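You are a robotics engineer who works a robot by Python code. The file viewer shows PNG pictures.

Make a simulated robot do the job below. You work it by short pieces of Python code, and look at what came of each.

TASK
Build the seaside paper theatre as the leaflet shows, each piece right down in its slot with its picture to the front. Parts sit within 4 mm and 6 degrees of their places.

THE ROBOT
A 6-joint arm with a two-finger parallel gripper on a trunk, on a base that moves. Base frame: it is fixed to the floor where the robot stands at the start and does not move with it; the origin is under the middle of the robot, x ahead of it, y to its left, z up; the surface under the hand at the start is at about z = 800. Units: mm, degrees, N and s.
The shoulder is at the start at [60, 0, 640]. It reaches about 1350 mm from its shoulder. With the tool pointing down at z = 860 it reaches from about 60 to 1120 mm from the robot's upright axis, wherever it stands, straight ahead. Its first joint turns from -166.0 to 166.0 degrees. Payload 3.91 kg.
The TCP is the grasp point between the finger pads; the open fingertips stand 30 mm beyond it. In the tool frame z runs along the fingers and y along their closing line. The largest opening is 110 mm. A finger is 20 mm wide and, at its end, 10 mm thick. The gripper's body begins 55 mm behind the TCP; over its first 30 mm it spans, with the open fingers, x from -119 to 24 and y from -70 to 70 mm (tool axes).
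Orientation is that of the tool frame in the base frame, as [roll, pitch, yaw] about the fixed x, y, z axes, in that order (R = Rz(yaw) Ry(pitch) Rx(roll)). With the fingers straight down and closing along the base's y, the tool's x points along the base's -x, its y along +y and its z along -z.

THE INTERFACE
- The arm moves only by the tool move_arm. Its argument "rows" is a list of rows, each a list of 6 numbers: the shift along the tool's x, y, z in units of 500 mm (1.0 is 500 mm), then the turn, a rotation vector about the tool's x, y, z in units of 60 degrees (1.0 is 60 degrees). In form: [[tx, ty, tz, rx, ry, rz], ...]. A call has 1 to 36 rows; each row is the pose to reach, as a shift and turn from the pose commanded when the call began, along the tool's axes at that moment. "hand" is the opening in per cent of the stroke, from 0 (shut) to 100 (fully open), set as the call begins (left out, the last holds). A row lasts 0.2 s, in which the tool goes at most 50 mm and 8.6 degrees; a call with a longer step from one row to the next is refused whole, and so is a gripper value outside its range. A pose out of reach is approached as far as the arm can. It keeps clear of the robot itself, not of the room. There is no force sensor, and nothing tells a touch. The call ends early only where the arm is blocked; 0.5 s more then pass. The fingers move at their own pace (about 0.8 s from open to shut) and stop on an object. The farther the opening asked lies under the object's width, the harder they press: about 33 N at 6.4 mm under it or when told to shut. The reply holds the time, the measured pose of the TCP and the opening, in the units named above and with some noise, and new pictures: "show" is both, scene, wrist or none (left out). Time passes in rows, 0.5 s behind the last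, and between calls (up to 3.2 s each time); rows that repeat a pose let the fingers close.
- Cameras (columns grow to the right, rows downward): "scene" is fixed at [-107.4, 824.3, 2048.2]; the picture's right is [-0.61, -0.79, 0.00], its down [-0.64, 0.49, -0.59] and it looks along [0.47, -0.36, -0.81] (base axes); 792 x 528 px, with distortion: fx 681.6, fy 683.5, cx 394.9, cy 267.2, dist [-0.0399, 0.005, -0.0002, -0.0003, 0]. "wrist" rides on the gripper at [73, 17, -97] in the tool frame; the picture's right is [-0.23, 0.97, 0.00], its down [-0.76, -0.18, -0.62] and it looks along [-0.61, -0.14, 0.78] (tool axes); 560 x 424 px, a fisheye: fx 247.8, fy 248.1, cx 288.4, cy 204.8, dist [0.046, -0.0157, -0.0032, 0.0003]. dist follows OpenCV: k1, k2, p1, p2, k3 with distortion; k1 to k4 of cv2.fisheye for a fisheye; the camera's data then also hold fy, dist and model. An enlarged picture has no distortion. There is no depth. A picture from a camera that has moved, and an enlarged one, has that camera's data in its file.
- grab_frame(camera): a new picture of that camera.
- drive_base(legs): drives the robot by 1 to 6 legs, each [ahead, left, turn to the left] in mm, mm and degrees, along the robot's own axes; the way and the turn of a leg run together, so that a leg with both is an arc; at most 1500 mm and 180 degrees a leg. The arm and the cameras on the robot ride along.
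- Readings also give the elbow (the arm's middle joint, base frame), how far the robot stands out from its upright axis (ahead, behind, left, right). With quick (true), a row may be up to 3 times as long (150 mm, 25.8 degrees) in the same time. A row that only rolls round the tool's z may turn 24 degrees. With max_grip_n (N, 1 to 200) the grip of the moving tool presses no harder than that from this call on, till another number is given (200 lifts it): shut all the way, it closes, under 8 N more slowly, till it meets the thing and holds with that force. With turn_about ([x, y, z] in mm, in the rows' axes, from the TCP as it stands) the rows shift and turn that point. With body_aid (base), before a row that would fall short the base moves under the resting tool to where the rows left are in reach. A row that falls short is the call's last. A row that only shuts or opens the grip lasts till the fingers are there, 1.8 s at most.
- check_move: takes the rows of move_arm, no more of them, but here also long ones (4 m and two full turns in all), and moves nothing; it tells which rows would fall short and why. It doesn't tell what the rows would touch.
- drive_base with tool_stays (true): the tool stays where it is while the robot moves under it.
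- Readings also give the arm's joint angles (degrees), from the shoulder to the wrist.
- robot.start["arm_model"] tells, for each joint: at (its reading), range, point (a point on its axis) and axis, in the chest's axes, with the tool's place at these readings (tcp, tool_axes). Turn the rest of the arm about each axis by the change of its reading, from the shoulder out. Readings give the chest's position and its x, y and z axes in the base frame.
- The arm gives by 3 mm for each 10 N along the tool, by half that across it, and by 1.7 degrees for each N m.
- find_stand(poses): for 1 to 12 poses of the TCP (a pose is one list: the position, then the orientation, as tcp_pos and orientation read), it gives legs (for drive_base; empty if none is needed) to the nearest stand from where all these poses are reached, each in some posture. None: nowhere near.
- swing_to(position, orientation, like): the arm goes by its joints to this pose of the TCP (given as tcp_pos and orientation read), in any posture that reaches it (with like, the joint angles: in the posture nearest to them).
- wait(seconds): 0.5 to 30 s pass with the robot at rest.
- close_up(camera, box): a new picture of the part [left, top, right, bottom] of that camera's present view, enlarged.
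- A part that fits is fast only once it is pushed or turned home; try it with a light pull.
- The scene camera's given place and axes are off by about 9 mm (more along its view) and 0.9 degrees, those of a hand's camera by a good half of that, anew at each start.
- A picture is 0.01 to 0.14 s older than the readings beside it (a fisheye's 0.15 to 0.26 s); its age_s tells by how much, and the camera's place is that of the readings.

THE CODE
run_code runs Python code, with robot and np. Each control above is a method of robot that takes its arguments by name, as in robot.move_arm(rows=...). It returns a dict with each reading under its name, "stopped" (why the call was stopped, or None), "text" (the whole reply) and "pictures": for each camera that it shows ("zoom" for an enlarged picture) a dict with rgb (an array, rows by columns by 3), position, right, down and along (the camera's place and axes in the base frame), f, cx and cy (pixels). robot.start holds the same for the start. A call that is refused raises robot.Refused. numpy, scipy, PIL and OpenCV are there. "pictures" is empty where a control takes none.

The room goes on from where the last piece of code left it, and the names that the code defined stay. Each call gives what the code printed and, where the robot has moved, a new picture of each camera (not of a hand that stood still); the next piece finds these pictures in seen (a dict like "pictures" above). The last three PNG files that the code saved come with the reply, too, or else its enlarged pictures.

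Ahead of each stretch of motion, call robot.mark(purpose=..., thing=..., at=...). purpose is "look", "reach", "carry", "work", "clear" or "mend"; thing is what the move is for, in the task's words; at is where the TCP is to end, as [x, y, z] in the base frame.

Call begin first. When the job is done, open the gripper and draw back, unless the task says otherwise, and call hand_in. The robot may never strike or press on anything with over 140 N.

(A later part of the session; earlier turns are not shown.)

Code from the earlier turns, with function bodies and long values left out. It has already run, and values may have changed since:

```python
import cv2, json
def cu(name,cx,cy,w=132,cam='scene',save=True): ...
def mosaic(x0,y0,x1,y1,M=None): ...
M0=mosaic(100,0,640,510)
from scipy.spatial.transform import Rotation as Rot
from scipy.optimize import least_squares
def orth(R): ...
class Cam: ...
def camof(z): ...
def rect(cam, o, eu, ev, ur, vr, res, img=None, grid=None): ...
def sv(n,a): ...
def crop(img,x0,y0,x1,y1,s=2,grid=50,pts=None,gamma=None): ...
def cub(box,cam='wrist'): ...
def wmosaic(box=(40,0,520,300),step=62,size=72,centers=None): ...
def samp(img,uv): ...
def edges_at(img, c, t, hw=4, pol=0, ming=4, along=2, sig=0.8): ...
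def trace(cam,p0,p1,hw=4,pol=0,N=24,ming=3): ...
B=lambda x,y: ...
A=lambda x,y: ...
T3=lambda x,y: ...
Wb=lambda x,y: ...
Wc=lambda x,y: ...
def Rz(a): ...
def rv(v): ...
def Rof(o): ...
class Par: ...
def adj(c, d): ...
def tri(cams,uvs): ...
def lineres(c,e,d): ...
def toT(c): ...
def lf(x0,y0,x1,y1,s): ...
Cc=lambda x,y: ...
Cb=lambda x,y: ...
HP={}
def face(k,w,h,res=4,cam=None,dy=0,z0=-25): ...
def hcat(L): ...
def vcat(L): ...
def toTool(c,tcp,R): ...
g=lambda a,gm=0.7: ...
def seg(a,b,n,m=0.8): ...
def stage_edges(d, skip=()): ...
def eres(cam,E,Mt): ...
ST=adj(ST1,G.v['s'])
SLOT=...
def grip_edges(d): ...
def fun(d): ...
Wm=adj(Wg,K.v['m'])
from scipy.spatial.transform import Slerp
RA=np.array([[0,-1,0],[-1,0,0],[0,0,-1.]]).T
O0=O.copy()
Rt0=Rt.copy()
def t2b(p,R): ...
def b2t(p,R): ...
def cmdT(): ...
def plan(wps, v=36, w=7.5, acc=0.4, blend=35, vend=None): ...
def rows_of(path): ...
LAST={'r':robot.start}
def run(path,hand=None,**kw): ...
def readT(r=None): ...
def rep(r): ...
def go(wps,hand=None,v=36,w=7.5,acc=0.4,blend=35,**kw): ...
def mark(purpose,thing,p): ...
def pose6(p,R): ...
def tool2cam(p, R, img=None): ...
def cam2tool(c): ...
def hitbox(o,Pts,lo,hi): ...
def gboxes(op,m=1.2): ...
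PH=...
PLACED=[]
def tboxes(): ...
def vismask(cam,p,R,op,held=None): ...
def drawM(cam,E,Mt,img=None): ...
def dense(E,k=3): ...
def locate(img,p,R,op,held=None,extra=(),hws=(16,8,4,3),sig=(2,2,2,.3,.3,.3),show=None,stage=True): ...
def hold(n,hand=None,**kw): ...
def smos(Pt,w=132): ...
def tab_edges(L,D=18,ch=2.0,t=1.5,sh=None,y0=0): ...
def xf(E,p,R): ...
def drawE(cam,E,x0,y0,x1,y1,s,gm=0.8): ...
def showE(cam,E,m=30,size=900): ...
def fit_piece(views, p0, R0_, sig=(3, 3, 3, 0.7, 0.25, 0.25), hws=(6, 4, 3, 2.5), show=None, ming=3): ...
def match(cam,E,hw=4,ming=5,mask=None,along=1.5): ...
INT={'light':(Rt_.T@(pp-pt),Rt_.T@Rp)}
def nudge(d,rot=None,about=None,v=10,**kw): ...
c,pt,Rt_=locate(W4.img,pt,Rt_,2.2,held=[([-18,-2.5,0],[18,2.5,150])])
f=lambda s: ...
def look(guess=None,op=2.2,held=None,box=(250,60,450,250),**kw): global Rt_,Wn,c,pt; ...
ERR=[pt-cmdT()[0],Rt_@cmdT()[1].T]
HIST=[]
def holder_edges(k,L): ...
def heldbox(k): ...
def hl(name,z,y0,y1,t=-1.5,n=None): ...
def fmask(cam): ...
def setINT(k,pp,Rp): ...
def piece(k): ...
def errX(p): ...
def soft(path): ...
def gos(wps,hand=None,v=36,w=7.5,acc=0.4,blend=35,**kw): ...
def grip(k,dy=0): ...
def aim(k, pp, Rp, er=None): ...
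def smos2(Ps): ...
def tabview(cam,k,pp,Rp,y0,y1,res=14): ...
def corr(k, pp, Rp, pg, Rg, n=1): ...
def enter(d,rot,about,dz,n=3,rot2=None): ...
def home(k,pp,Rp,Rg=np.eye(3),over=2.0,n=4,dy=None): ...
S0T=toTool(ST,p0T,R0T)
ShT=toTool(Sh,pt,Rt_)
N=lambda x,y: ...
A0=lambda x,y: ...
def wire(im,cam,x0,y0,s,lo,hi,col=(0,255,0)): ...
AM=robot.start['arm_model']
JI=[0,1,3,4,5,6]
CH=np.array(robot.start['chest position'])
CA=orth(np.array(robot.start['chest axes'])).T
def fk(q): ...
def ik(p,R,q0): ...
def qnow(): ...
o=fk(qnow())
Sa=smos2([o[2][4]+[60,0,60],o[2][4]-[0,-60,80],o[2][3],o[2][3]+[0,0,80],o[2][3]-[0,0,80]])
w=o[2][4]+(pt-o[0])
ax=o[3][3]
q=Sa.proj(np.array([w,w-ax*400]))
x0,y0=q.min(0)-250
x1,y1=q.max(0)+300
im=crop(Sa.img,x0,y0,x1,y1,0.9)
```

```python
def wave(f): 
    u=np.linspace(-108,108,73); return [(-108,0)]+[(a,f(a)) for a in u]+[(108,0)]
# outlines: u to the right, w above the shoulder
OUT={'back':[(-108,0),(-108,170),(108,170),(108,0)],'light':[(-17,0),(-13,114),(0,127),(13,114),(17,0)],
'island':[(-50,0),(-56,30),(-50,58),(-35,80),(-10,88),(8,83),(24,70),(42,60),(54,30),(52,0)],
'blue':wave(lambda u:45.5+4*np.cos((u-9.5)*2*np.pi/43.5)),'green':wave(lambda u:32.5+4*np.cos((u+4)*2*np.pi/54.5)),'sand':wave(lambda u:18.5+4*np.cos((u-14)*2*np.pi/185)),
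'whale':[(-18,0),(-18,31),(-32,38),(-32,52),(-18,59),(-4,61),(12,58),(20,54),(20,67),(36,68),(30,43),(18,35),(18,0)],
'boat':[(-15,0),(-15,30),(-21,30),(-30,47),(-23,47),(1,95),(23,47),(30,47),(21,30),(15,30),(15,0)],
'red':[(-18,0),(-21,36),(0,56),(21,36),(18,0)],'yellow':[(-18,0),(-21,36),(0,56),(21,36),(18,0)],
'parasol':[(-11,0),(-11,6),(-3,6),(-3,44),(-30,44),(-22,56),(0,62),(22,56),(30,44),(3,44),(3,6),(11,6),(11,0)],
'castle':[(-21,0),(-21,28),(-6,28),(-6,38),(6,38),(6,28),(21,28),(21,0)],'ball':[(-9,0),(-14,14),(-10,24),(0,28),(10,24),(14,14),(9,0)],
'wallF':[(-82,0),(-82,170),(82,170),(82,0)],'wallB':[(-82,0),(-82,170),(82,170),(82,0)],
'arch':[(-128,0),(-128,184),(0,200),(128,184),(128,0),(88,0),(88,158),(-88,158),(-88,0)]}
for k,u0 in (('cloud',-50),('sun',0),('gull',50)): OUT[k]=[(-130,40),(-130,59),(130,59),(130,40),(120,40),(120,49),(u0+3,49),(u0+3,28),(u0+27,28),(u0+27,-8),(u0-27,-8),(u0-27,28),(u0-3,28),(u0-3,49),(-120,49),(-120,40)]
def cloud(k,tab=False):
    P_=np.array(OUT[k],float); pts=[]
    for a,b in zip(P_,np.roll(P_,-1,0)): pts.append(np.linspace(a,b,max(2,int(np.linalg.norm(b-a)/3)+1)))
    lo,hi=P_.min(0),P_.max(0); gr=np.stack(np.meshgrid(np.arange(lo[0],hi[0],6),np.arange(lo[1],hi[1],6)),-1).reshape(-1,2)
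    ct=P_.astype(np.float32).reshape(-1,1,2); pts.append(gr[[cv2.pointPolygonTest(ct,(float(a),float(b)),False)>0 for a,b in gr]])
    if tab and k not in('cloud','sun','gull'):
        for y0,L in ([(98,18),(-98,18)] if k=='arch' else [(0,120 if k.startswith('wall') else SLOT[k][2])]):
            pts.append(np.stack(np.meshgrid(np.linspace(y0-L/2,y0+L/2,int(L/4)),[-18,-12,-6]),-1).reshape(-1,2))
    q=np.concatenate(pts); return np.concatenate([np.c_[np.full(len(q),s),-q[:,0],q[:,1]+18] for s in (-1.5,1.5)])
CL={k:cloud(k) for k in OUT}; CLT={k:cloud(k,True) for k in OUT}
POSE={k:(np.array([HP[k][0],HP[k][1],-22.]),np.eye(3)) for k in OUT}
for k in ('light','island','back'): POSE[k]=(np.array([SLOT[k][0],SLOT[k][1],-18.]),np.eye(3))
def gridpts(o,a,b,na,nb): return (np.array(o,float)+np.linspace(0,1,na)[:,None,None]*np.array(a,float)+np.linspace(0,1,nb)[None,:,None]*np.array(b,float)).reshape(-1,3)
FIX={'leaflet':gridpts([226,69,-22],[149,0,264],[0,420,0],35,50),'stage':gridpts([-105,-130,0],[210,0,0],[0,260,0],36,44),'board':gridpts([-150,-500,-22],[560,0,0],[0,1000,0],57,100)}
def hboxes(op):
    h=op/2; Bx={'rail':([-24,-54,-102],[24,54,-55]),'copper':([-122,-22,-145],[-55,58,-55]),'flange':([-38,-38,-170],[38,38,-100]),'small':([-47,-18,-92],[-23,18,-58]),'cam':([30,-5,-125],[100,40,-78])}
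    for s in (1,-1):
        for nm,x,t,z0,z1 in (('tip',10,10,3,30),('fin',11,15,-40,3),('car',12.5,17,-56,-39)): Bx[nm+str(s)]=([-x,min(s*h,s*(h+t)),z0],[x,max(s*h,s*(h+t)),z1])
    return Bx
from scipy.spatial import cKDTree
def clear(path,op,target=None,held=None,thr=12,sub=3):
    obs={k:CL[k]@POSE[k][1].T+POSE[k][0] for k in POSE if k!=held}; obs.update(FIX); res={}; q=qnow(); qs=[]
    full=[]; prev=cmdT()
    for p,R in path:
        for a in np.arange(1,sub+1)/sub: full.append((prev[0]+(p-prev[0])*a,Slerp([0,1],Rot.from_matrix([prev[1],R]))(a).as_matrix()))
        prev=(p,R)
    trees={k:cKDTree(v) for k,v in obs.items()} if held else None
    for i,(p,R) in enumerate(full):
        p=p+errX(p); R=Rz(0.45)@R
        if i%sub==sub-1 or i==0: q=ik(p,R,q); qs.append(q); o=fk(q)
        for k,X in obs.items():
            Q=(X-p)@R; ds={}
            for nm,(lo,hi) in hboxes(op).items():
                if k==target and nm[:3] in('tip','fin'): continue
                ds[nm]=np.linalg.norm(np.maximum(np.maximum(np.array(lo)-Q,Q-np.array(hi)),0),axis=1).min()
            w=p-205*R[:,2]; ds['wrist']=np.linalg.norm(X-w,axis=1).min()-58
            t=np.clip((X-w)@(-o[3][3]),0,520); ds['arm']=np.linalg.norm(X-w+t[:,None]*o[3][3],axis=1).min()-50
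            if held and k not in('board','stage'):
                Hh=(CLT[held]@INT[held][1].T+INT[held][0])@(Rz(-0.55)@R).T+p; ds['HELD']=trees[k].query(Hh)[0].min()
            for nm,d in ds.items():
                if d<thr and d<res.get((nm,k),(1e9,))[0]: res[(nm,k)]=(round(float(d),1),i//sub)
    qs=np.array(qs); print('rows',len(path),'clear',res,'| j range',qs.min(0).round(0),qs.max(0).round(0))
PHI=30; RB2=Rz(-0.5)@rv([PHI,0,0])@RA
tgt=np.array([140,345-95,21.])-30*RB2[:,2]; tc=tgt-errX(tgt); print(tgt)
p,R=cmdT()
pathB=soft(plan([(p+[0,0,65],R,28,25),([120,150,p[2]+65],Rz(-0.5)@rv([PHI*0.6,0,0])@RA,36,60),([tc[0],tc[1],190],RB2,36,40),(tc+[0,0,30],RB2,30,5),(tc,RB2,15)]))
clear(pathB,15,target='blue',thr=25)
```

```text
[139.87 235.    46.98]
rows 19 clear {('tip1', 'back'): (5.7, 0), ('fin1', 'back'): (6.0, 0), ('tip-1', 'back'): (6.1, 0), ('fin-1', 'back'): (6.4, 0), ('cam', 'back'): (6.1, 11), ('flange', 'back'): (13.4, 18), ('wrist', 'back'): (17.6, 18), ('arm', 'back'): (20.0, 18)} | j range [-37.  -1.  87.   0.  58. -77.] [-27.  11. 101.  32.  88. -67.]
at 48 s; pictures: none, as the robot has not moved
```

```python
im=crop(M0,3380,300,3640,540,3.5,gamma=0.7)
cc=Wm.pos-12*Wm.R[2]
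C=np.array([cc+Wm.R.T@np.array([a,b,c_]) for a in(-13,13) for b in(-13,13) for c_ in(-12,12)]); q=((S0T.proj(C)-[3380,300])*3.5).astype(int)
for i in range(8):
    for j in range(i):
        if bin(i^j).count('1')==1: cv2.line(im,tuple(map(int,q[i])),tuple(map(int,q[j])),(0,255,0),1,cv2.LINE_AA)
sv('a',im); print(C.min(0),C.max(0))
pathB=soft(plan([(p+[0,0,65],R,28,25),([125,170,p[2]+65],Rz(-0.5)@rv([PHI*0.6,0,0])@RA,36,60),([tc[0]+15,tc[1]+25,170],RB2,36,40),(tc+[0,5,45],RB2,30,15),(tc,RB2,15)]))
clear(pathB,15,target='blue',thr=25)
```

```text
[  62.79    1.74 -123.35] [103.04  35.04 -88.29]
rows 20 clear {('tip1', 'back'): (5.7, 0), ('fin1', 'back'): (6.0, 0), ('tip-1', 'back'): (6.1, 0), ('fin-1', 'back'): (6.4, 0), ('cam', 'back'): (6.2, 15), ('flange', 'back'): (13.4, 19), ('wrist', 'back'): (17.6, 19), ('arm', 'back'): (20.0, 19)} | j range [-37.  -1.  86.   0.  58. -77.] [-27.  11. 101.  32.  89. -66.]
at 48 s; pictures: a.png
```

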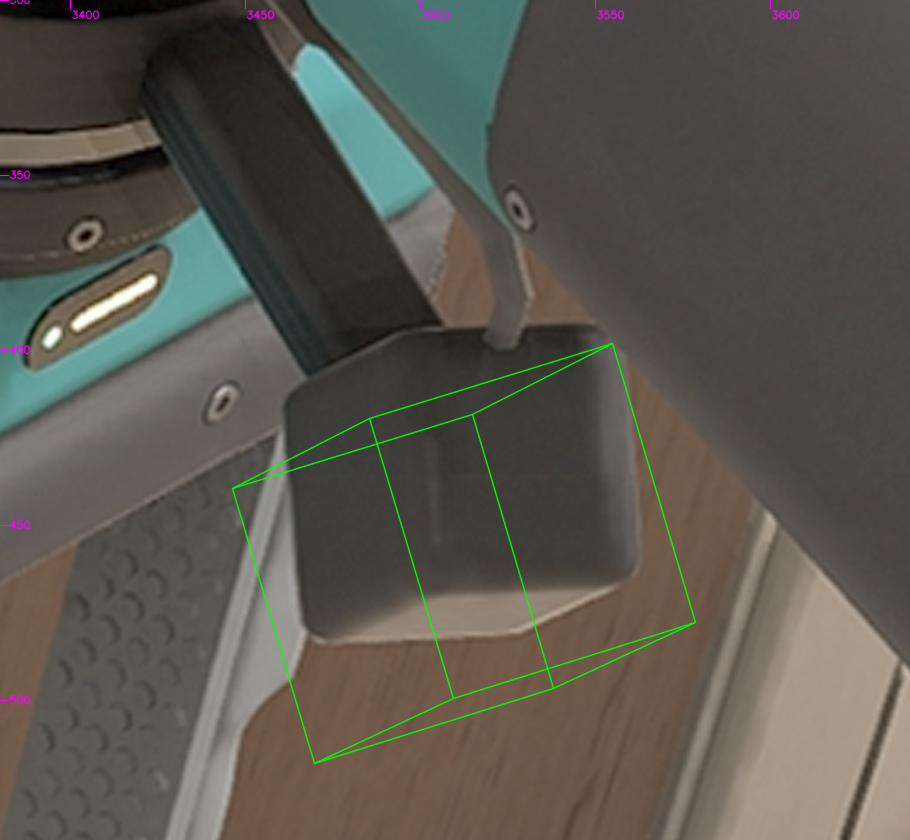

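```python
_hb=hboxes
def hboxes(op):
    Bx=_hb(op); Bx['cam']=([30,-3,-128],[102,35,-84]); return Bx
def gboxes(op,m=1.2):
    return [(np.array(a)-m,np.array(b)+m) for k,(a,b) in hboxes(op).items() if k!='cam']
mark('clear','backdrop',p+[0,0,60])
r=hold(1,14); PLACED.append('back')
mark('reach','blue wave',tc)
r=run(pathB)
Wn=wmosaic((235,20,380,220))
c=tool2cam(tgt,Rz(0)@RB2,Wn.img)
Eb=[hl('sh',18,-108,108),('eR',)+seg([-1.5,-108,18],[-1.5,-108,63],10,2)+(None,),('eRb',)+seg([1.5,-108,18],[1.5,-108,63],10,2)+(None,),('end',)+seg([-1.5,-108,18],[1.5,-108,18],3,.5)+(None,)]
sv('a',showE(c,xf(Eb,*POSE['blue'])+holder_edges('blue',120),m=100,size=1300))
Sn=smos2([[140,220,0],[140,460,0],[140,220,60],[140,460,60]]); q=ST.proj([140,300,20]); sv('b',crop(Sn.img,q[0]-350,q[1]-250,q[0]+300,q[1]+300,1.5))
```

```text
t 48.8 cmd [ 94.38  -2.84 172.2 ] read-cmd [-0.26  1.23 -0.86] rot [-0.21 -0.09 -0.02] open 15.4 j [-27.0, -1.2, 0.0, 98.5, 0.0, 82.7, -71.8]
t 53.0 cmd [143.32 233.56  46.58] read-cmd [ 0.05  0.34 -1.55] rot [-0.1   0.17  0.22] open 15.4 j [-36.4, 10.4, 0.0, 101.2, 31.5, 57.6, -76.9]
at 53 s; pictures: scene, wrist, a.png, b.png
```

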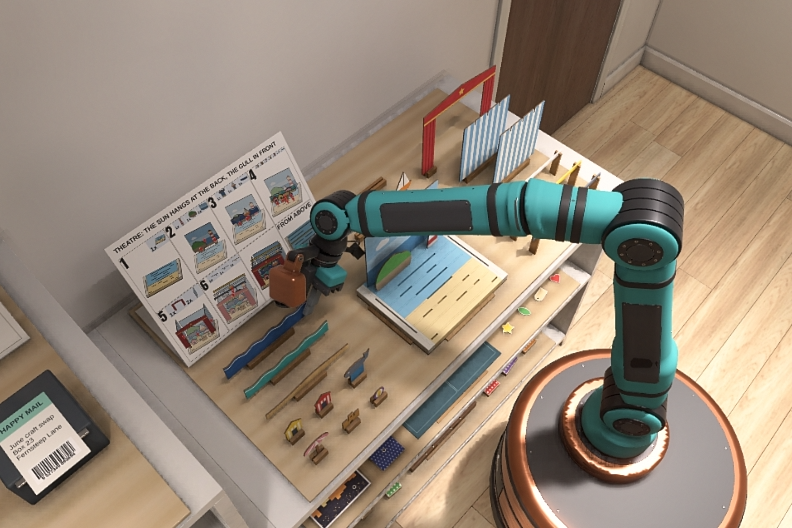

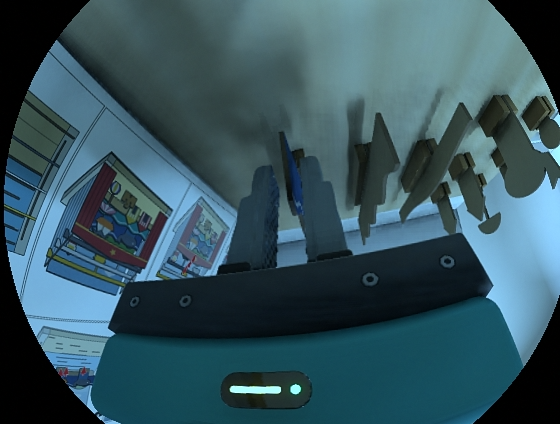

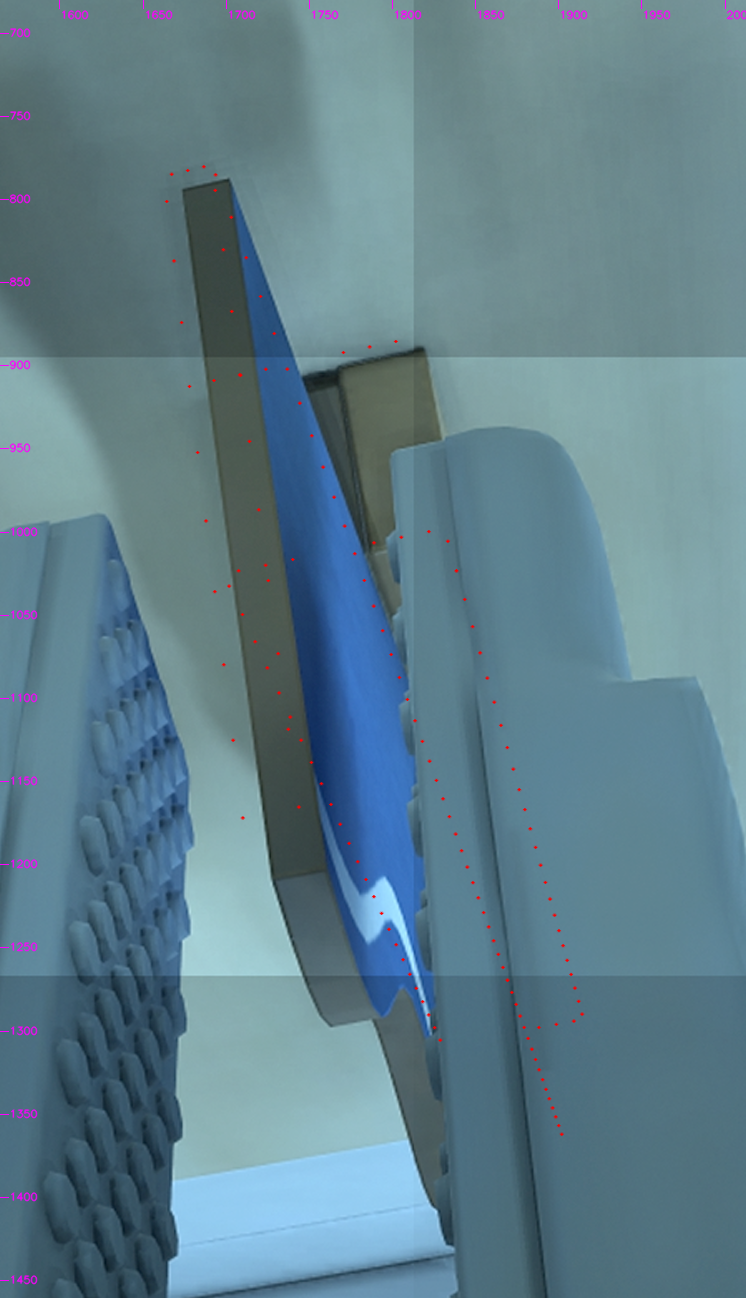

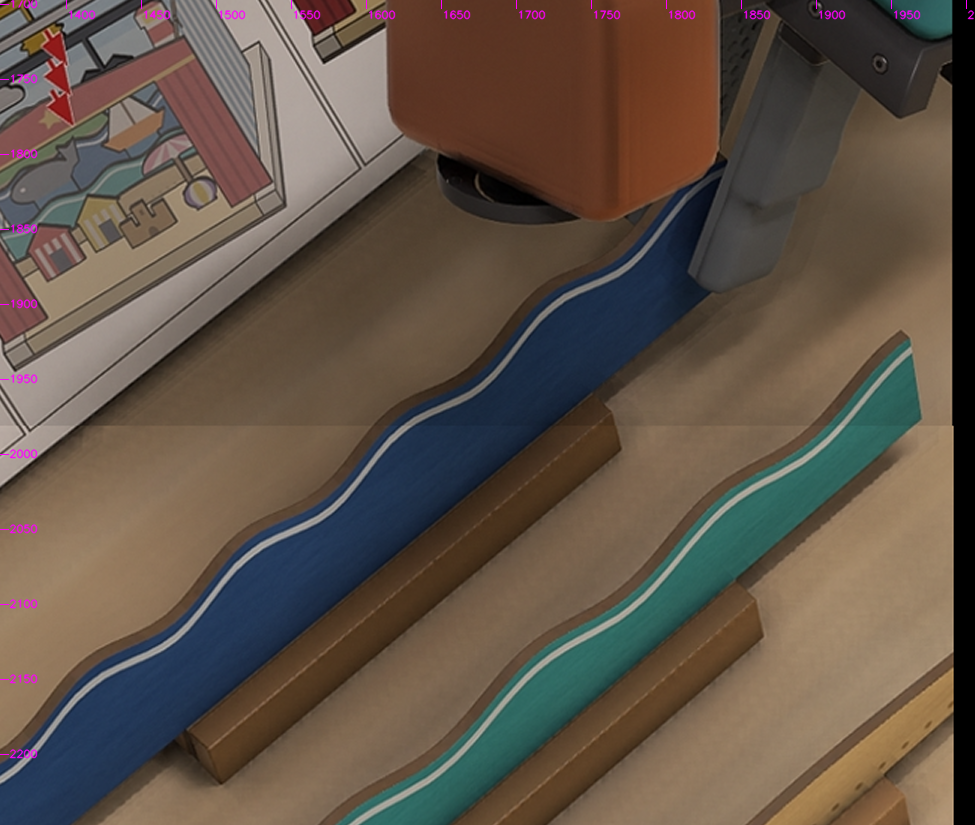

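```python
def loc_piece(img,guess,E,op,hws=(14,8,4,3),sig=(2,2,2,.15,.15,.15),show=None):
    global c,pt,Rt_
    c,pt,Rt_=locate(img,guess[0],guess[1],op,extra=E,hws=hws,sig=sig,stage=False,show=show); pc,Rc=cmdT(); ERR[0]=pt-pc; ERR[1]=Rt_@Rc.T
    HIST.append((LAST['r']['clock'],pc,Rc,pt,Rt_,LAST['r']['joint angles']))
Eb=[hl('sh',18,-108,-50),('eR',)+seg([-1.5,-108,18],[-1.5,-108,60],12,2)+(None,),('eRb',)+seg([1.5,-108,18],[1.5,-108,60],12,2)+(None,),('end',)+seg([-1.5,-108,18],[1.5,-108,18],4,.5)+(None,),('hb',)+seg([-8.7,-60,0],[-2,-60,0],5,1.2)+(None,)]
loc_piece(Wn.img,(tgt+[0.9,-0.5,-0.8],RB2),xf(Eb,*POSE['blue']),15.4,hws=(6,4,3),show='a')
```

```text
n 53 inl 53 rms 0.09 sd [0.1  0.36 0.58 0.07 0.04 0.04] | tool [140.75 233.73  46.67] true-cmd [-2.56  0.18  0.08] rot [0.08 0.08 0.1 ]
at 53 s; pictures: a.png
```

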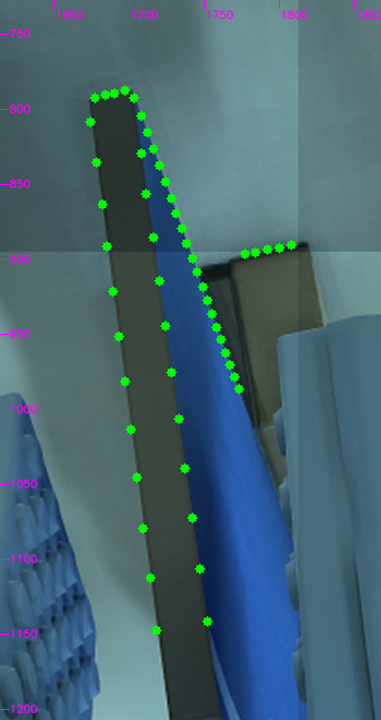

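```python
ET=np.array([0.1,0,-0.45])
def grip(k,Rnom=RA,p0=None):
    r=hold(1,0)
    p0=POSE[k][0] if p0 is None else np.array(p0,float); q=Rt_.T@(p0-pt); q[1]=0.2-0.0079*q[0]; INT[k]=(q,rv(ET)@Rnom.T); print('in tool',q); return r
RB=rv([PHI,0,0])@RA
grip('blue',RB)
def errX(p): return np.array([-1.9-0.003*(p[1]+74),0.8+0.004*(p[0]-70),0.7])
p,R=cmdT(); tc,Rc=aim('blue',[48,0,5],rv([1.2,0,0])); print(tc,Rot.from_matrix(Rc@RB.T).as_rotvec(degrees=True))
pathC=soft(plan([(p+[0,0,24],R,12,5),(p+[0,18,100],R,30,25),([110,235,200],R,36,30),([30,-100,200],Rc,36,50),(tc+[-4,-12,60],Rc,30,20),(tc+[0,0,18],Rc,20,8),(tc,Rc,10)]))
clear(pathC,2.2,held='blue',thr=20)
```

```text
t 53.5 cmd [143.32 233.56  46.58] read-cmd [ 0.16  0.42 -1.35] rot [-0.2   0.26  0.27] open 2.0 j [-36.4, 10.4, 0.0, 101.1, 31.4, 57.8, -76.8]
in tool [-61.87   0.69 115.18]
[  50.19 -113.3    70.77] [ 1.3   0.44 -0.24]
rows 26 clear {('flange', 'back'): (14.5, 0), ('cam', 'back'): (10.1, 5), ('wrist', 'back'): (19.7, 0), ('tip1', 'back'): (15.6, 10), ('tip-1', 'back'): (4.4, 10), ('HELD', 'back'): (13.0, 10), ('tip-1', 'light'): (9.2, 22), ('rail', 'back'): (12.5, 25), ('fin-1', 'light'): (13.8, 25), ('HELD', 'light'): (19.0, 22), ('HELD', 'island'): (19.0, 22), ('copper', 'back'): (19.4, 25)} | j range [ -38.   -9.   92.   28.   58. -105.] [ -4.  11. 117.  33.  84. -68.]
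at 54 s; pictures: scene, wrist
```

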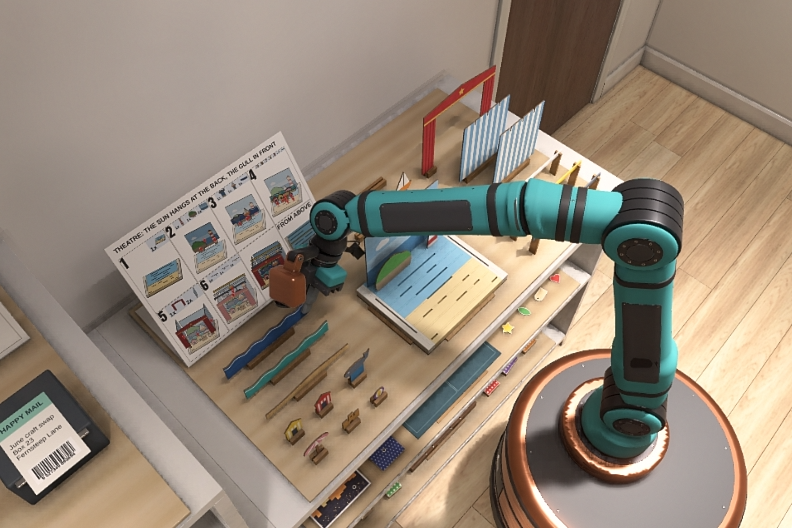

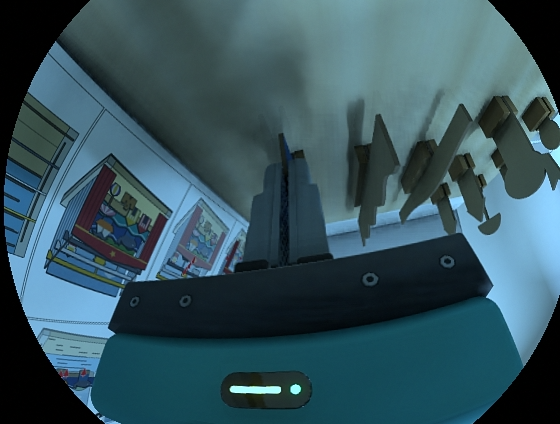

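```python
pathC=soft(plan([(p+[0,0,24],R,12,5),(p+[0,18,100],R,30,25),([45,225,205],R,36,40),([25,-100,190],Rc,36,50),(tc+[-5,-12,60],Rc,30,20),(tc+[0,0,18],Rc,20,8),(tc,Rc,10)]))
clear(pathC,2.2,held='blue',thr=20)
mark('carry','blue wave',tc-[0,0,22])
r=run(pathC)
def heldbox(k):
    X=CLT[k]@INT[k][1].T+INT[k][0]; lo,hi=X.min(0),X.max(0); return [([lo[0]-1,-3.5,lo[2]-1],[hi[0]+1,3.5,hi[2]+1])]
look(guess=(tc+errX(tc),rv([-0.1,-0.12,-0.1])@Rc),held=heldbox('blue'),box=(200,20,500,270),show='b')
pp,Rp=piece('blue')
Sn=smos2([[48,-110,0],[48,110,0],[48,-110,80],[48,110,80]])
Es=tab_edges(120)+[hl('sh',18,-108,108),('eL',)+seg([-1.5,108,18],[-1.5,108,58],12,2)+(None,)]
Ew=[hl('bot',0,-58,0)]+Eb[:4]+[('vR',)+seg([-1.5,-60,2],[-1.5,-60,18],8,1.5)+(None,)]
sv('a',hcat([showE(Sn,xf(Es,pp,Rp),size=1100),showE(c,xf(Ew,pp,Rp),size=1200)]))
```

```text
rows 26 clear {('flange', 'back'): (14.5, 0), ('cam', 'back'): (7.4, 5), ('wrist', 'back'): (19.8, 0), ('tip-1', 'light'): (9.2, 22), ('rail', 'back'): (12.5, 25), ('fin-1', 'light'): (13.8, 25), ('HELD', 'light'): (19.0, 22), ('HELD', 'island'): (19.0, 22), ('copper', 'back'): (19.4, 25)} | j range [ -39.  -10.   93.   28.   58. -105.] [ -4.  11. 117.  33.  84. -67.]
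t 59.5 cmd [  50.19 -113.3    70.77] read-cmd [-0.57  0.47  0.47] rot [ 0.   -0.1  -0.24] open 2.0 j [-4.8, -5.9, 0.0, 117.3, 32.6, 74.0, -104.5]
n 624 inl 579 rms 0.34 sd [0.03 0.02 0.02 0.   0.01 0.01] | tool [  48.12 -113.66   71.23] true-cmd [-2.07 -0.36  0.46] rot [ 0.03 -0.01 -0.24]
piece [47.86 -0.92  5.02] [ 1.33  0.11 -0.14]
at 60 s; pictures: scene, wrist, b.png, a.png
```

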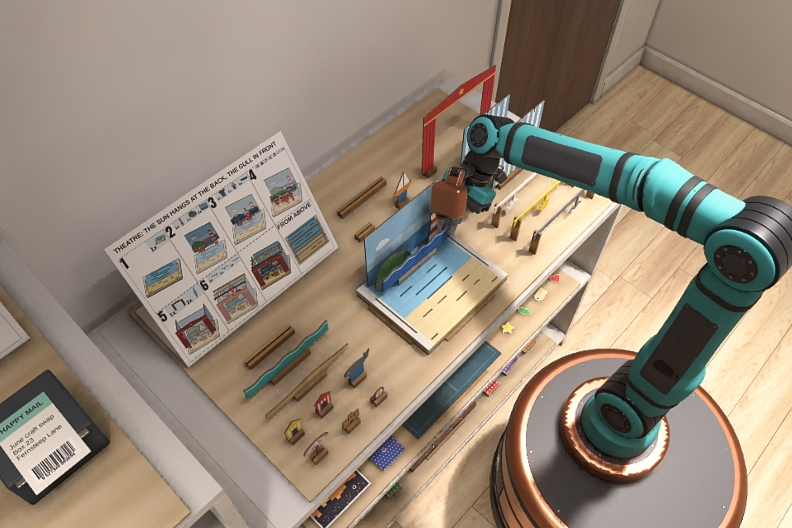

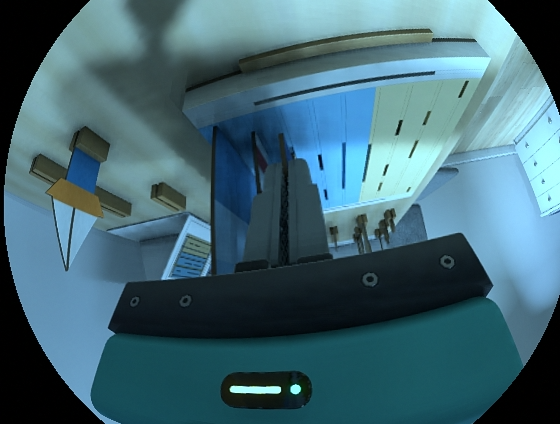

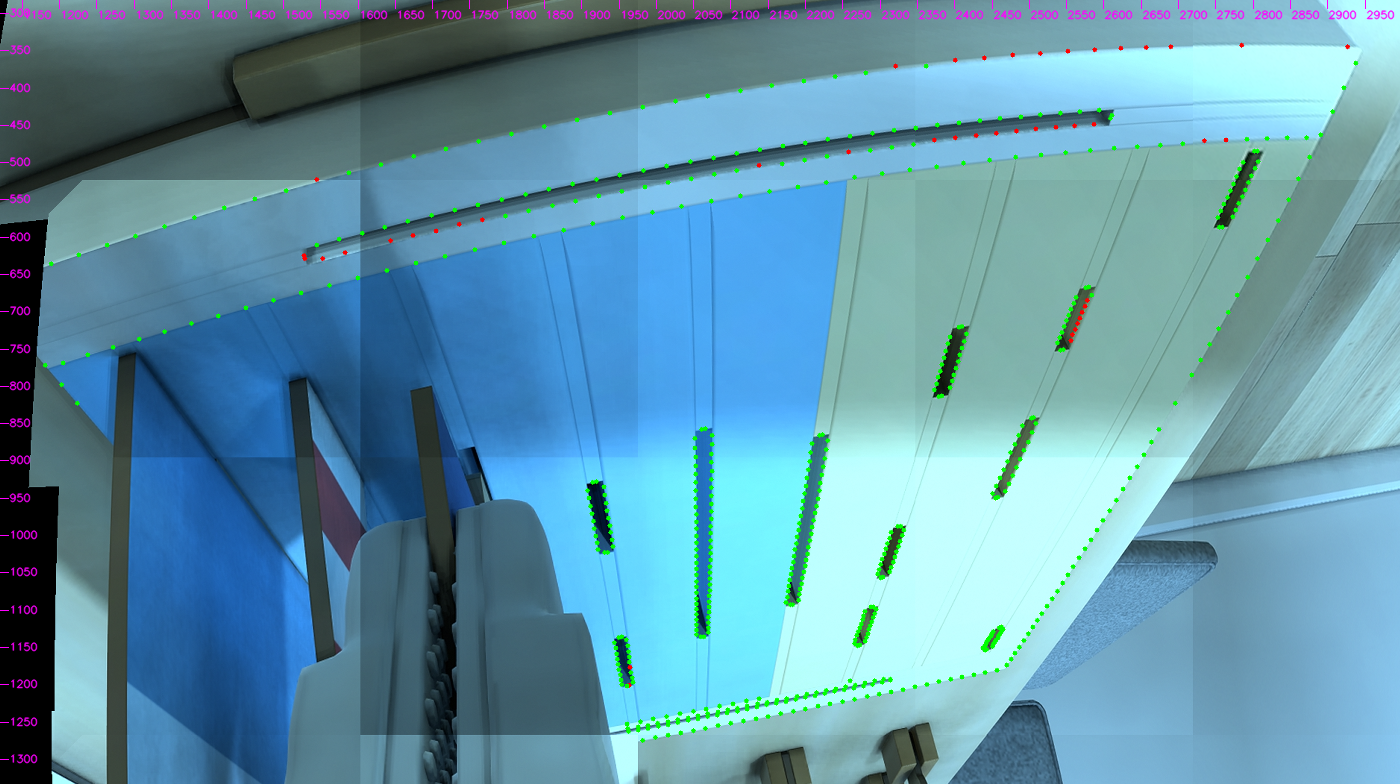

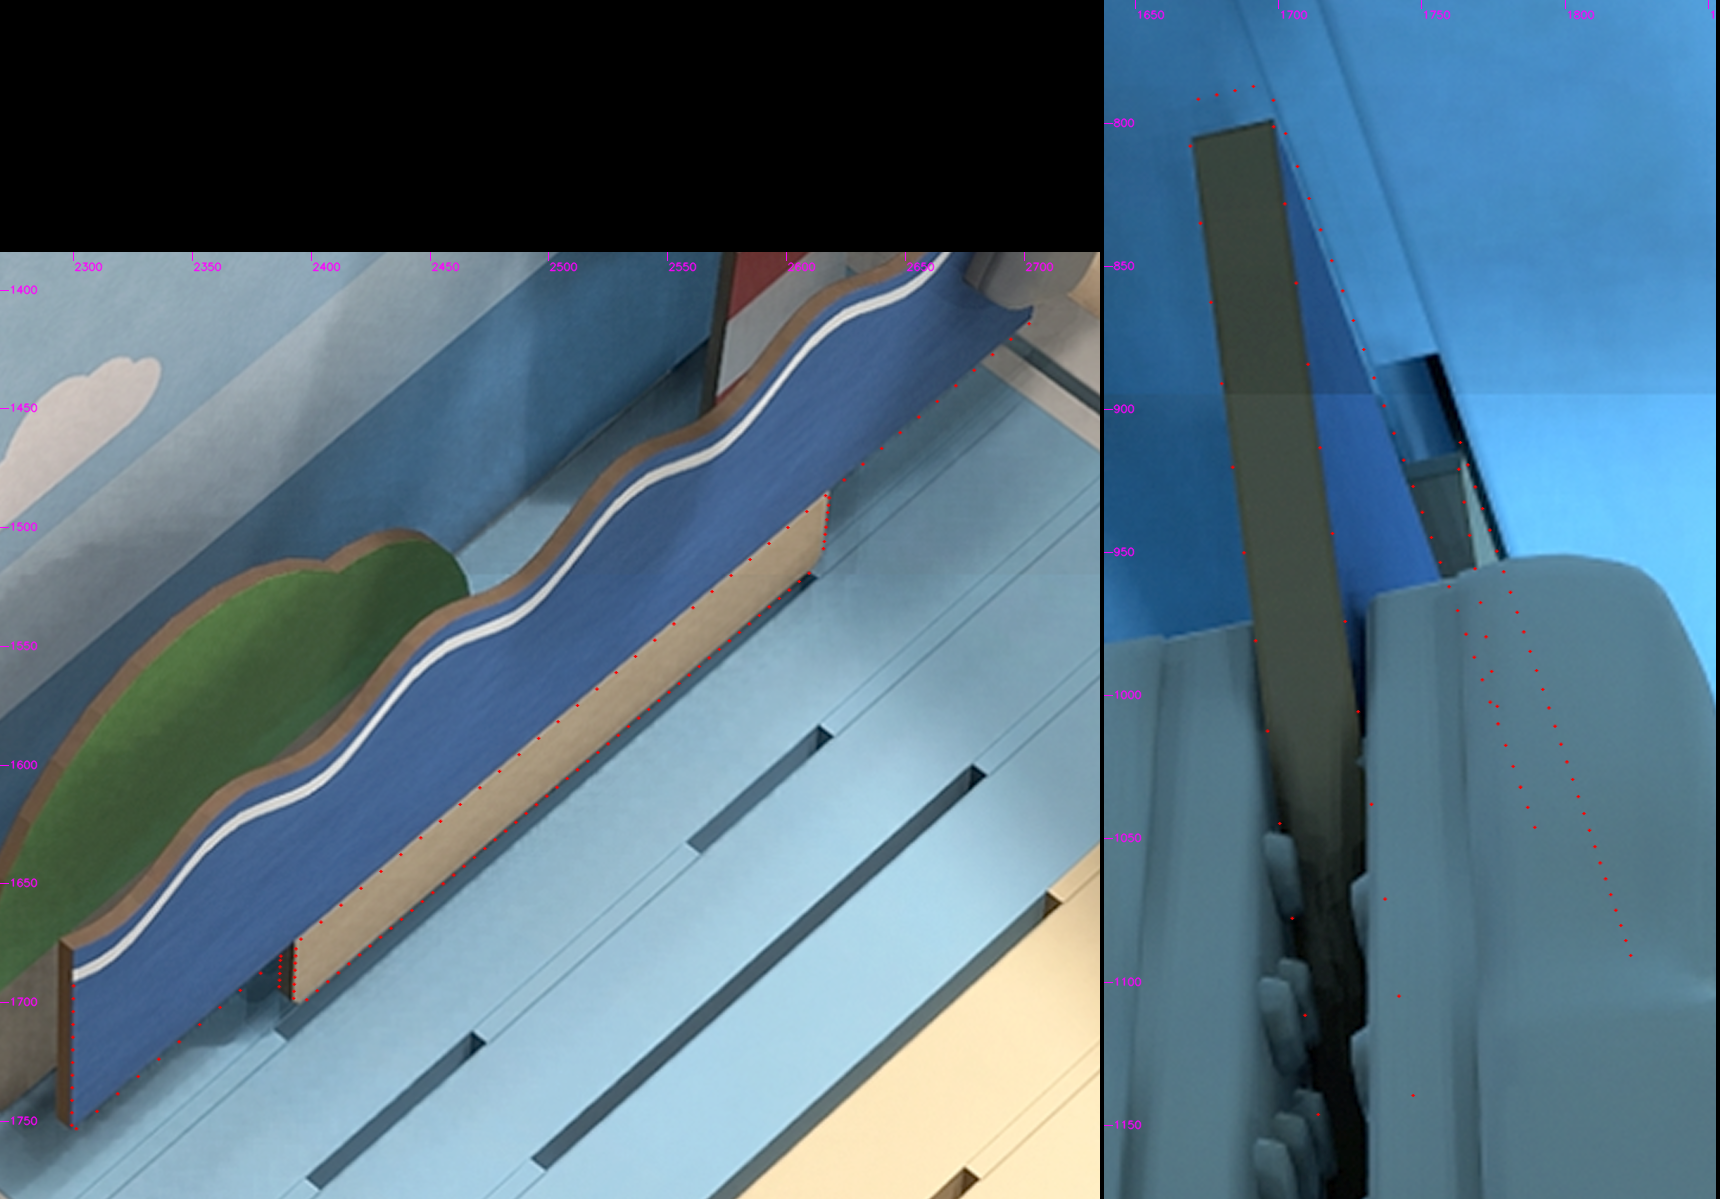

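```python
Ew=[hl('bot',0,-58,-45,n=10),hl('sh',18,-108,-70),('eR',)+seg([-1.5,-108,18],[-1.5,-108,38],8,2)+(None,),('eRb',)+seg([1.5,-108,18],[1.5,-108,38],8,2)+(None,),('end',)+seg([-1.5,-108,18],[1.5,-108,18],4,.5)+(None,),('vR',)+seg([-1.5,-60,2],[-1.5,-60,12],8,1.0)+(None,)]
Es=tab_edges(120)+[hl('sh',18,-108,108),('eL',)+seg([-1.5,108,18],[-1.5,108,58],12,2)+(None,)]
pp,Rp=fit_piece([(Sn,Es,0.3,fmask(Sn)),(c,Ew,0.4,fmask(c))],pp+[0.15,0.3,0.9],rv([-0.15,0,0])@Rp,hws=(4,3,2.5,2),sig=(3,3,3,0.7,0.3,0.5),show='a')
print('corners',pp+Rp@[0,-58,0],pp+Rp@[0,58,0])
```

```text
bot:50 -0.07/0.20 vR:8 0.06/0.06 vL:8 0.05/0.03 vLb:5 -0.08/0.42 sh:49 -0.04/0.29 eL:12 -0.00/0.09
   bot:5 0.33/0.03 sh:15 0.01/0.21 eR:8 0.11/0.07 eRb:8 0.00/0.06 end:4 -0.19/0.03 vR:3 0.11/0.05
piece [47.77 -0.43  6.66] rot [ 1.57  0.26 -0.08] sd [0.02 0.06 0.05 0.04 0.04 0.02]
corners [ 47.68 -58.41   5.06] [47.86 57.55  8.25]
at 60 s; pictures: a.png
```

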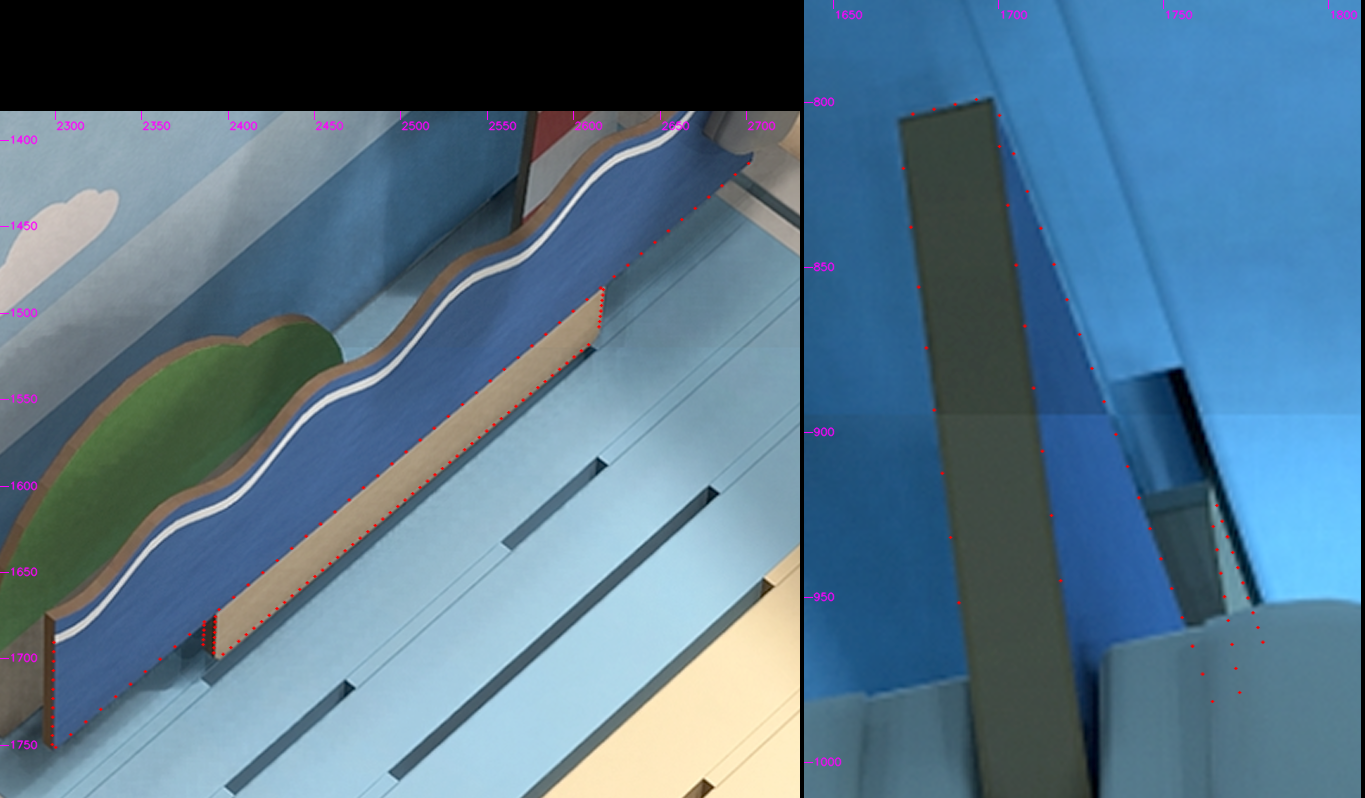

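```python
setINT('blue',pp,Rp)
r=corr('blue',pp,Rp,[48,0,2.6],rv([1.4,0.15,0]),n=2)
look(held=heldbox('blue'),box=(260,60,470,240)); pp,Rp=piece('blue')
print('corners',pp+Rp@[0,-58,0],pp+Rp@[0,58,0])
Sn=smos2([[48,-110,0],[48,110,0],[48,-110,80],[48,110,80]])
pp,Rp=fit_piece([(Sn,Es[1:],0.3,fmask(Sn)),(c,Ew[1:],0.4,fmask(c))],pp,Rp,hws=(2.5,2),sig=(.5,.5,.5,0.3,0.1,0.1),show='a')
print('corners',pp+Rp@[0,-58,0],pp+Rp@[0,58,0])
```

```text
t 60.5 cmd [  50.46 -112.67   67.06] read-cmd [-0.29 -0.54 -0.52] rot [ 0.18  0.01 -0.32] open 2.0 j [-4.9, -5.7, 0.0, 117.5, 32.7, 73.6, -104.7]
n 595 inl 572 rms 0.3 sd [0.03 0.03 0.02 0.   0.01 0.01] | tool [  48.54 -112.99   67.92] true-cmd [-1.92 -0.31  0.87] rot [ 0.24  0.05 -0.32]
piece [48.24  0.29  3.42] [ 1.61  0.2  -0.08]
corners [ 48.16 -57.69   1.79] [48.33 58.26  5.04]
   vR:8 0.04/0.06 vL:8 -0.01/0.03 vLb:4 -0.13/0.37 sh:49 -0.02/0.35 eL:12 0.01/0.12
   sh:13 -0.07/0.32 eR:8 0.07/0.05 eRb:8 0.04/0.04 end:4 -0.08/0.03 vR:3 0.14/0.05
piece [48.26  0.36  3.31] rot [ 1.59  0.2  -0.08] sd [0.03 0.06 0.05 0.04 0.04 0.02]
corners [ 48.17 -57.62   1.7 ] [48.34 58.34  4.92]
at 60 s; pictures: scene, wrist, a.png
```

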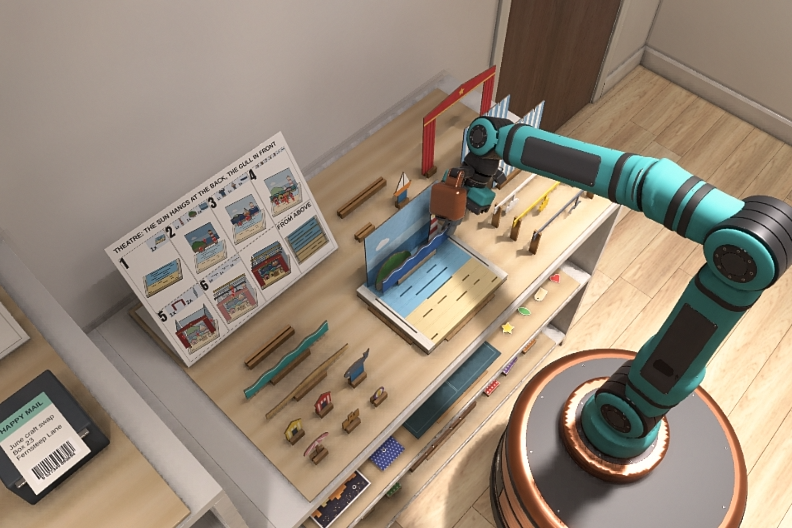

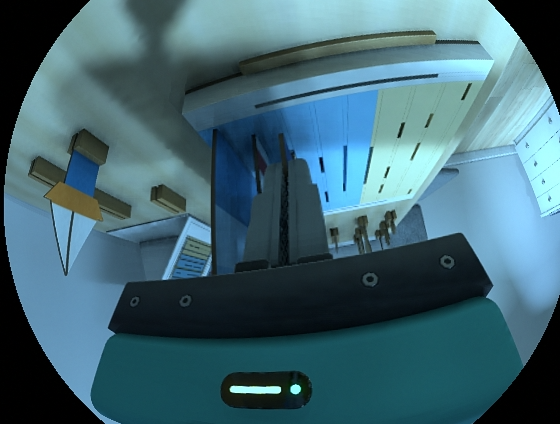

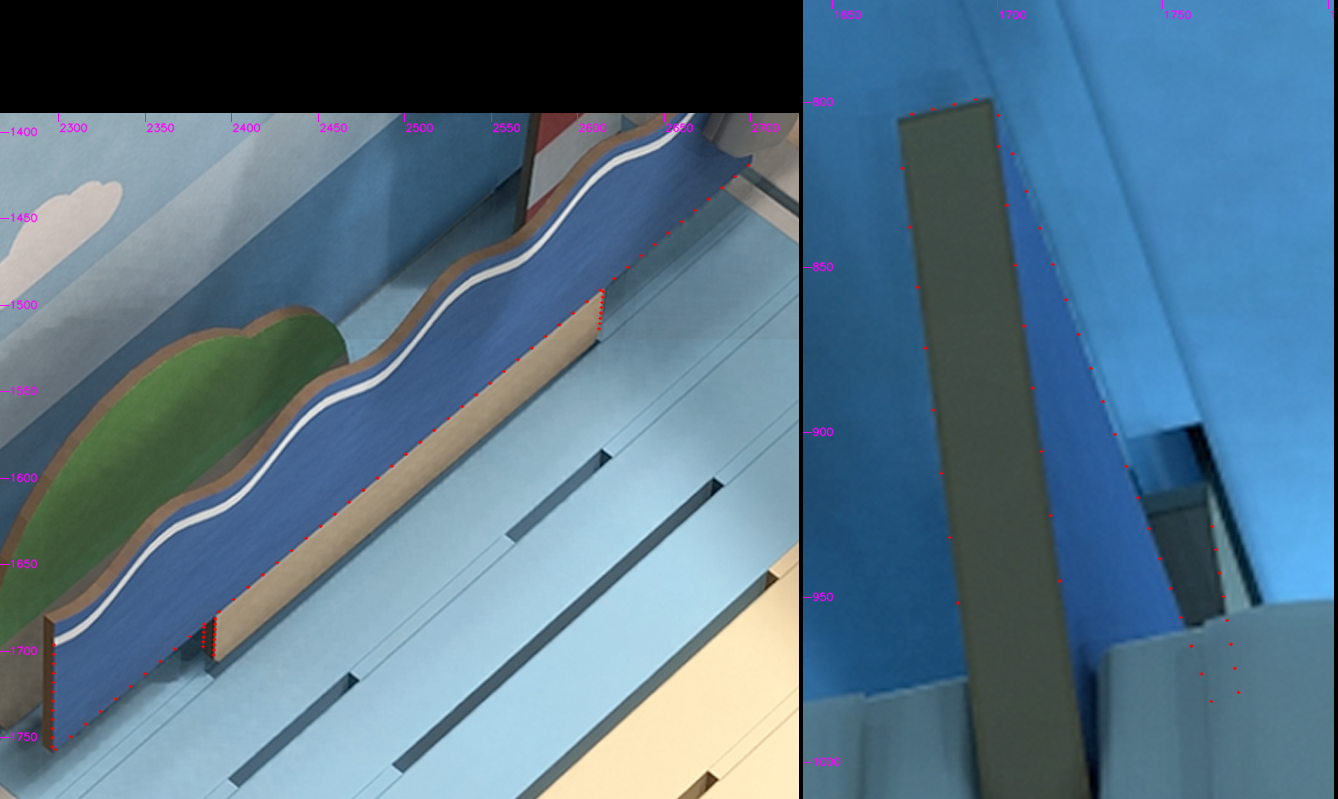

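```python
r=enter([-0.2,-0.25],[0,0,0.03],pp,7.5,4)
look(held=heldbox('blue'),box=(260,60,470,240)); pp,Rp=piece('blue')
Sn=smos2([[48,-110,0],[48,110,0],[48,-110,80],[48,110,80]])
Es2=[('vR',)+seg([-1.5,-60,8],[-1.5,-60,18],6,1.5)+(None,),('vL',)+seg([-1.5,60,8],[-1.5,60,18],6,1.5)+(None,)]+Es[4:]
pp,Rp=fit_piece([(Sn,Es2,0.3,fmask(Sn)),(c,Ew[1:5],0.4,fmask(c))],pp,Rp,hws=(4,2.5,2),sig=(.5,1,1,0.7,0.1,0.1),show='a')
print('corners',pp+Rp@[0,-58,0],pp+Rp@[0,58,0])
```

```text
t 61.9 cmd [  50.32 -112.92   59.56] read-cmd [-0.92  1.25  0.28] rot [-0.22 -0.16 -0.15] open 2.0 j [-5.0, -5.7, 0.0, 118.2, 32.5, 72.7, -105.0]
n 597 inl 571 rms 0.3 sd [0.03 0.02 0.03 0.   0.01 0.01] | tool [  48.13 -113.06   60.33] true-cmd [-2.19 -0.13  0.78] rot [ 0.03 -0.09 -0.32]
piece [47.94 -0.02 -4.58] [ 1.4   0.07 -0.05]
   vR:6 0.03/0.08 vL:6 -0.00/0.04 sh:44 -0.01/0.46 eL:12 -0.01/0.07
   sh:13 0.05/0.36 eR:8 0.06/0.07 eRb:8 -0.07/0.05 end:4 0.02/0.04
piece [47.89  0.04 -4.93] rot [ 1.27  0.09 -0.03] sd [0.04 0.08 0.07 0.06 0.05 0.02]
corners [ 47.85 -57.95  -6.22] [47.92 58.03 -3.65]
at 62 s; pictures: scene, wrist, a.png
```

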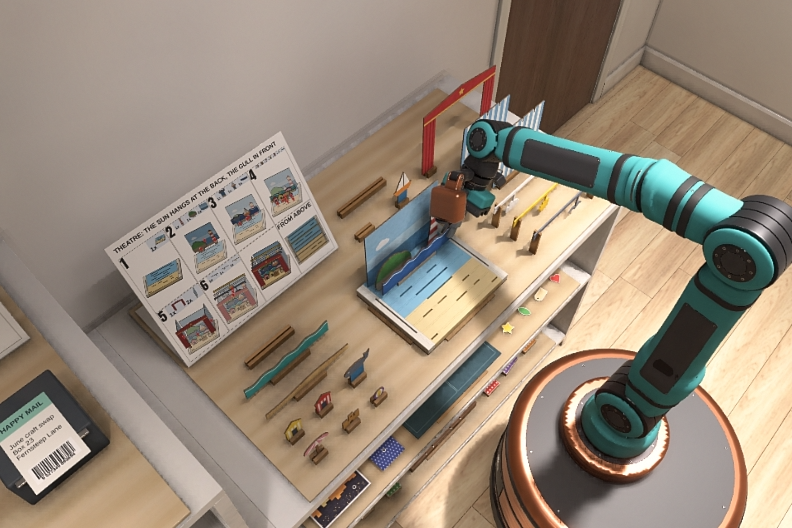

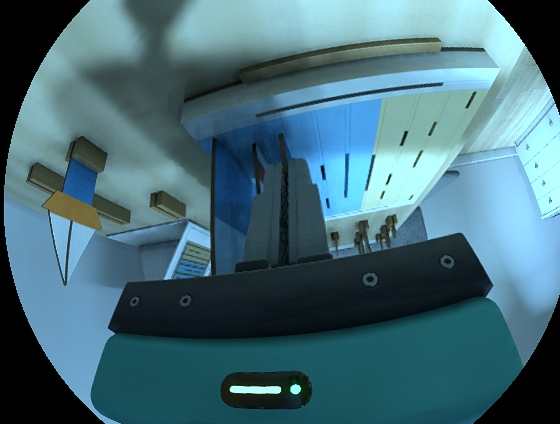

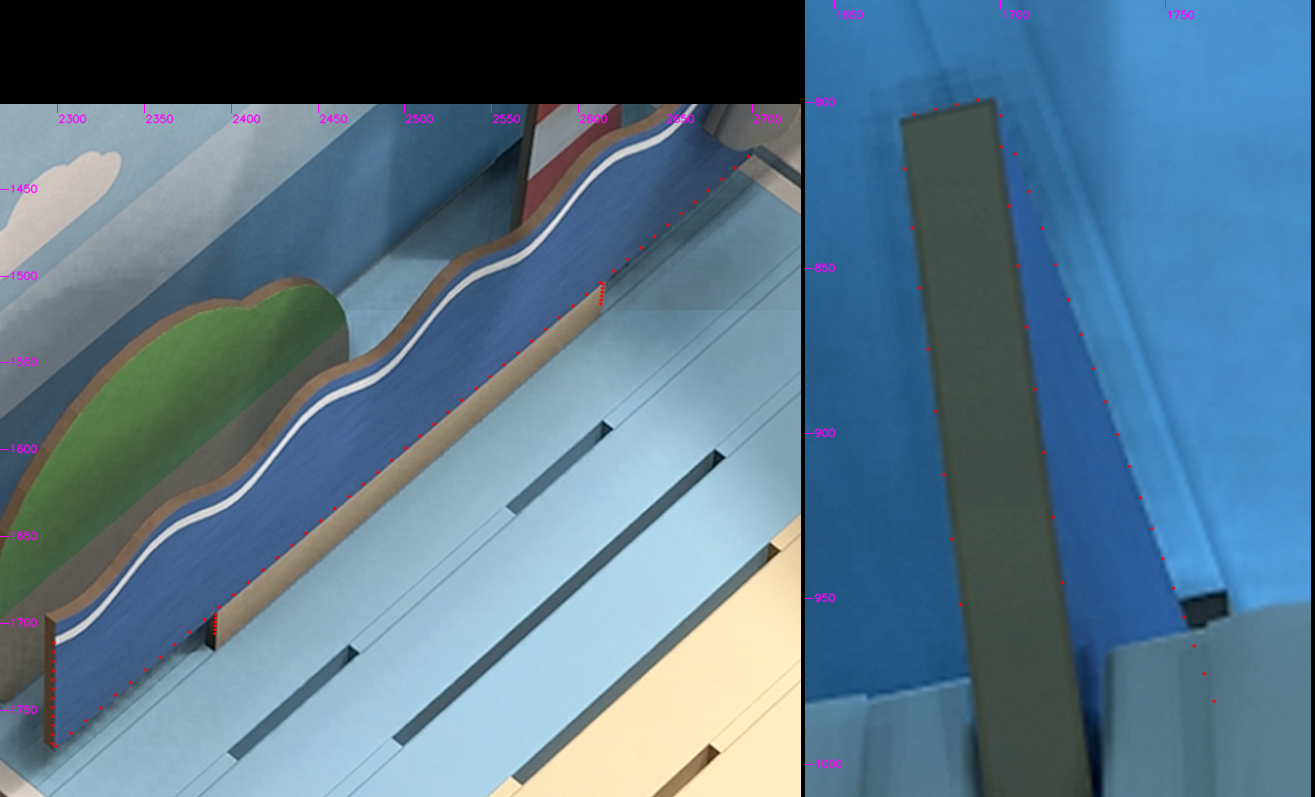

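```python
setINT('blue',pp,Rp); mark('work','blue wave',cmdT()[0]-[0,0,12])
r=home('blue',pp,Rp,Rg=rv([-0.15,0,0]),over=1.2,n=5)
look(guess=(np.array([48,0,-18])-INT['blue'][1].T@INT['blue'][0],INT['blue'][1].T),held=heldbox('blue'),box=(260,60,470,240)); pp,Rp=piece('blue')
def seatview(k,w=None,h=None,res=6.5):
    x,y,L=SLOT[k]; w=w or PH[k][0]+7; h=h or PH[k][1]+8
    Sx=smos2([[x,y-w,0],[x,y+w,0],[x,y-w,h],[x,y+w,h]]); return g(rect(Sx,[x-1.5,y,0],[0,-1,0],[0,0,1],(-w,w),(-8,h),res,grid=5),0.8)
sv('a',seatview('blue'))
```

```text
t 63.6 cmd [  50.32 -111.31   48.08] read-cmd [-1.13 -0.43  1.06] rot [ 0.4  -0.07  0.  ] open 2.0 j [-5.4, -5.3, 0.0, 118.8, 31.8, 71.5, -105.0]
n 596 inl 561 rms 0.32 sd [0.03 0.02 0.03 0.   0.01 0.01] | tool [  48.58 -111.88   49.72] true-cmd [-1.73 -0.56  1.64] rot [ 0.39 -0.12 -0.2 ]
piece [ 48.13  -0.01 -17.64] [0.21 0.07 0.09]
at 64 s; pictures: scene, wrist, a.png
```

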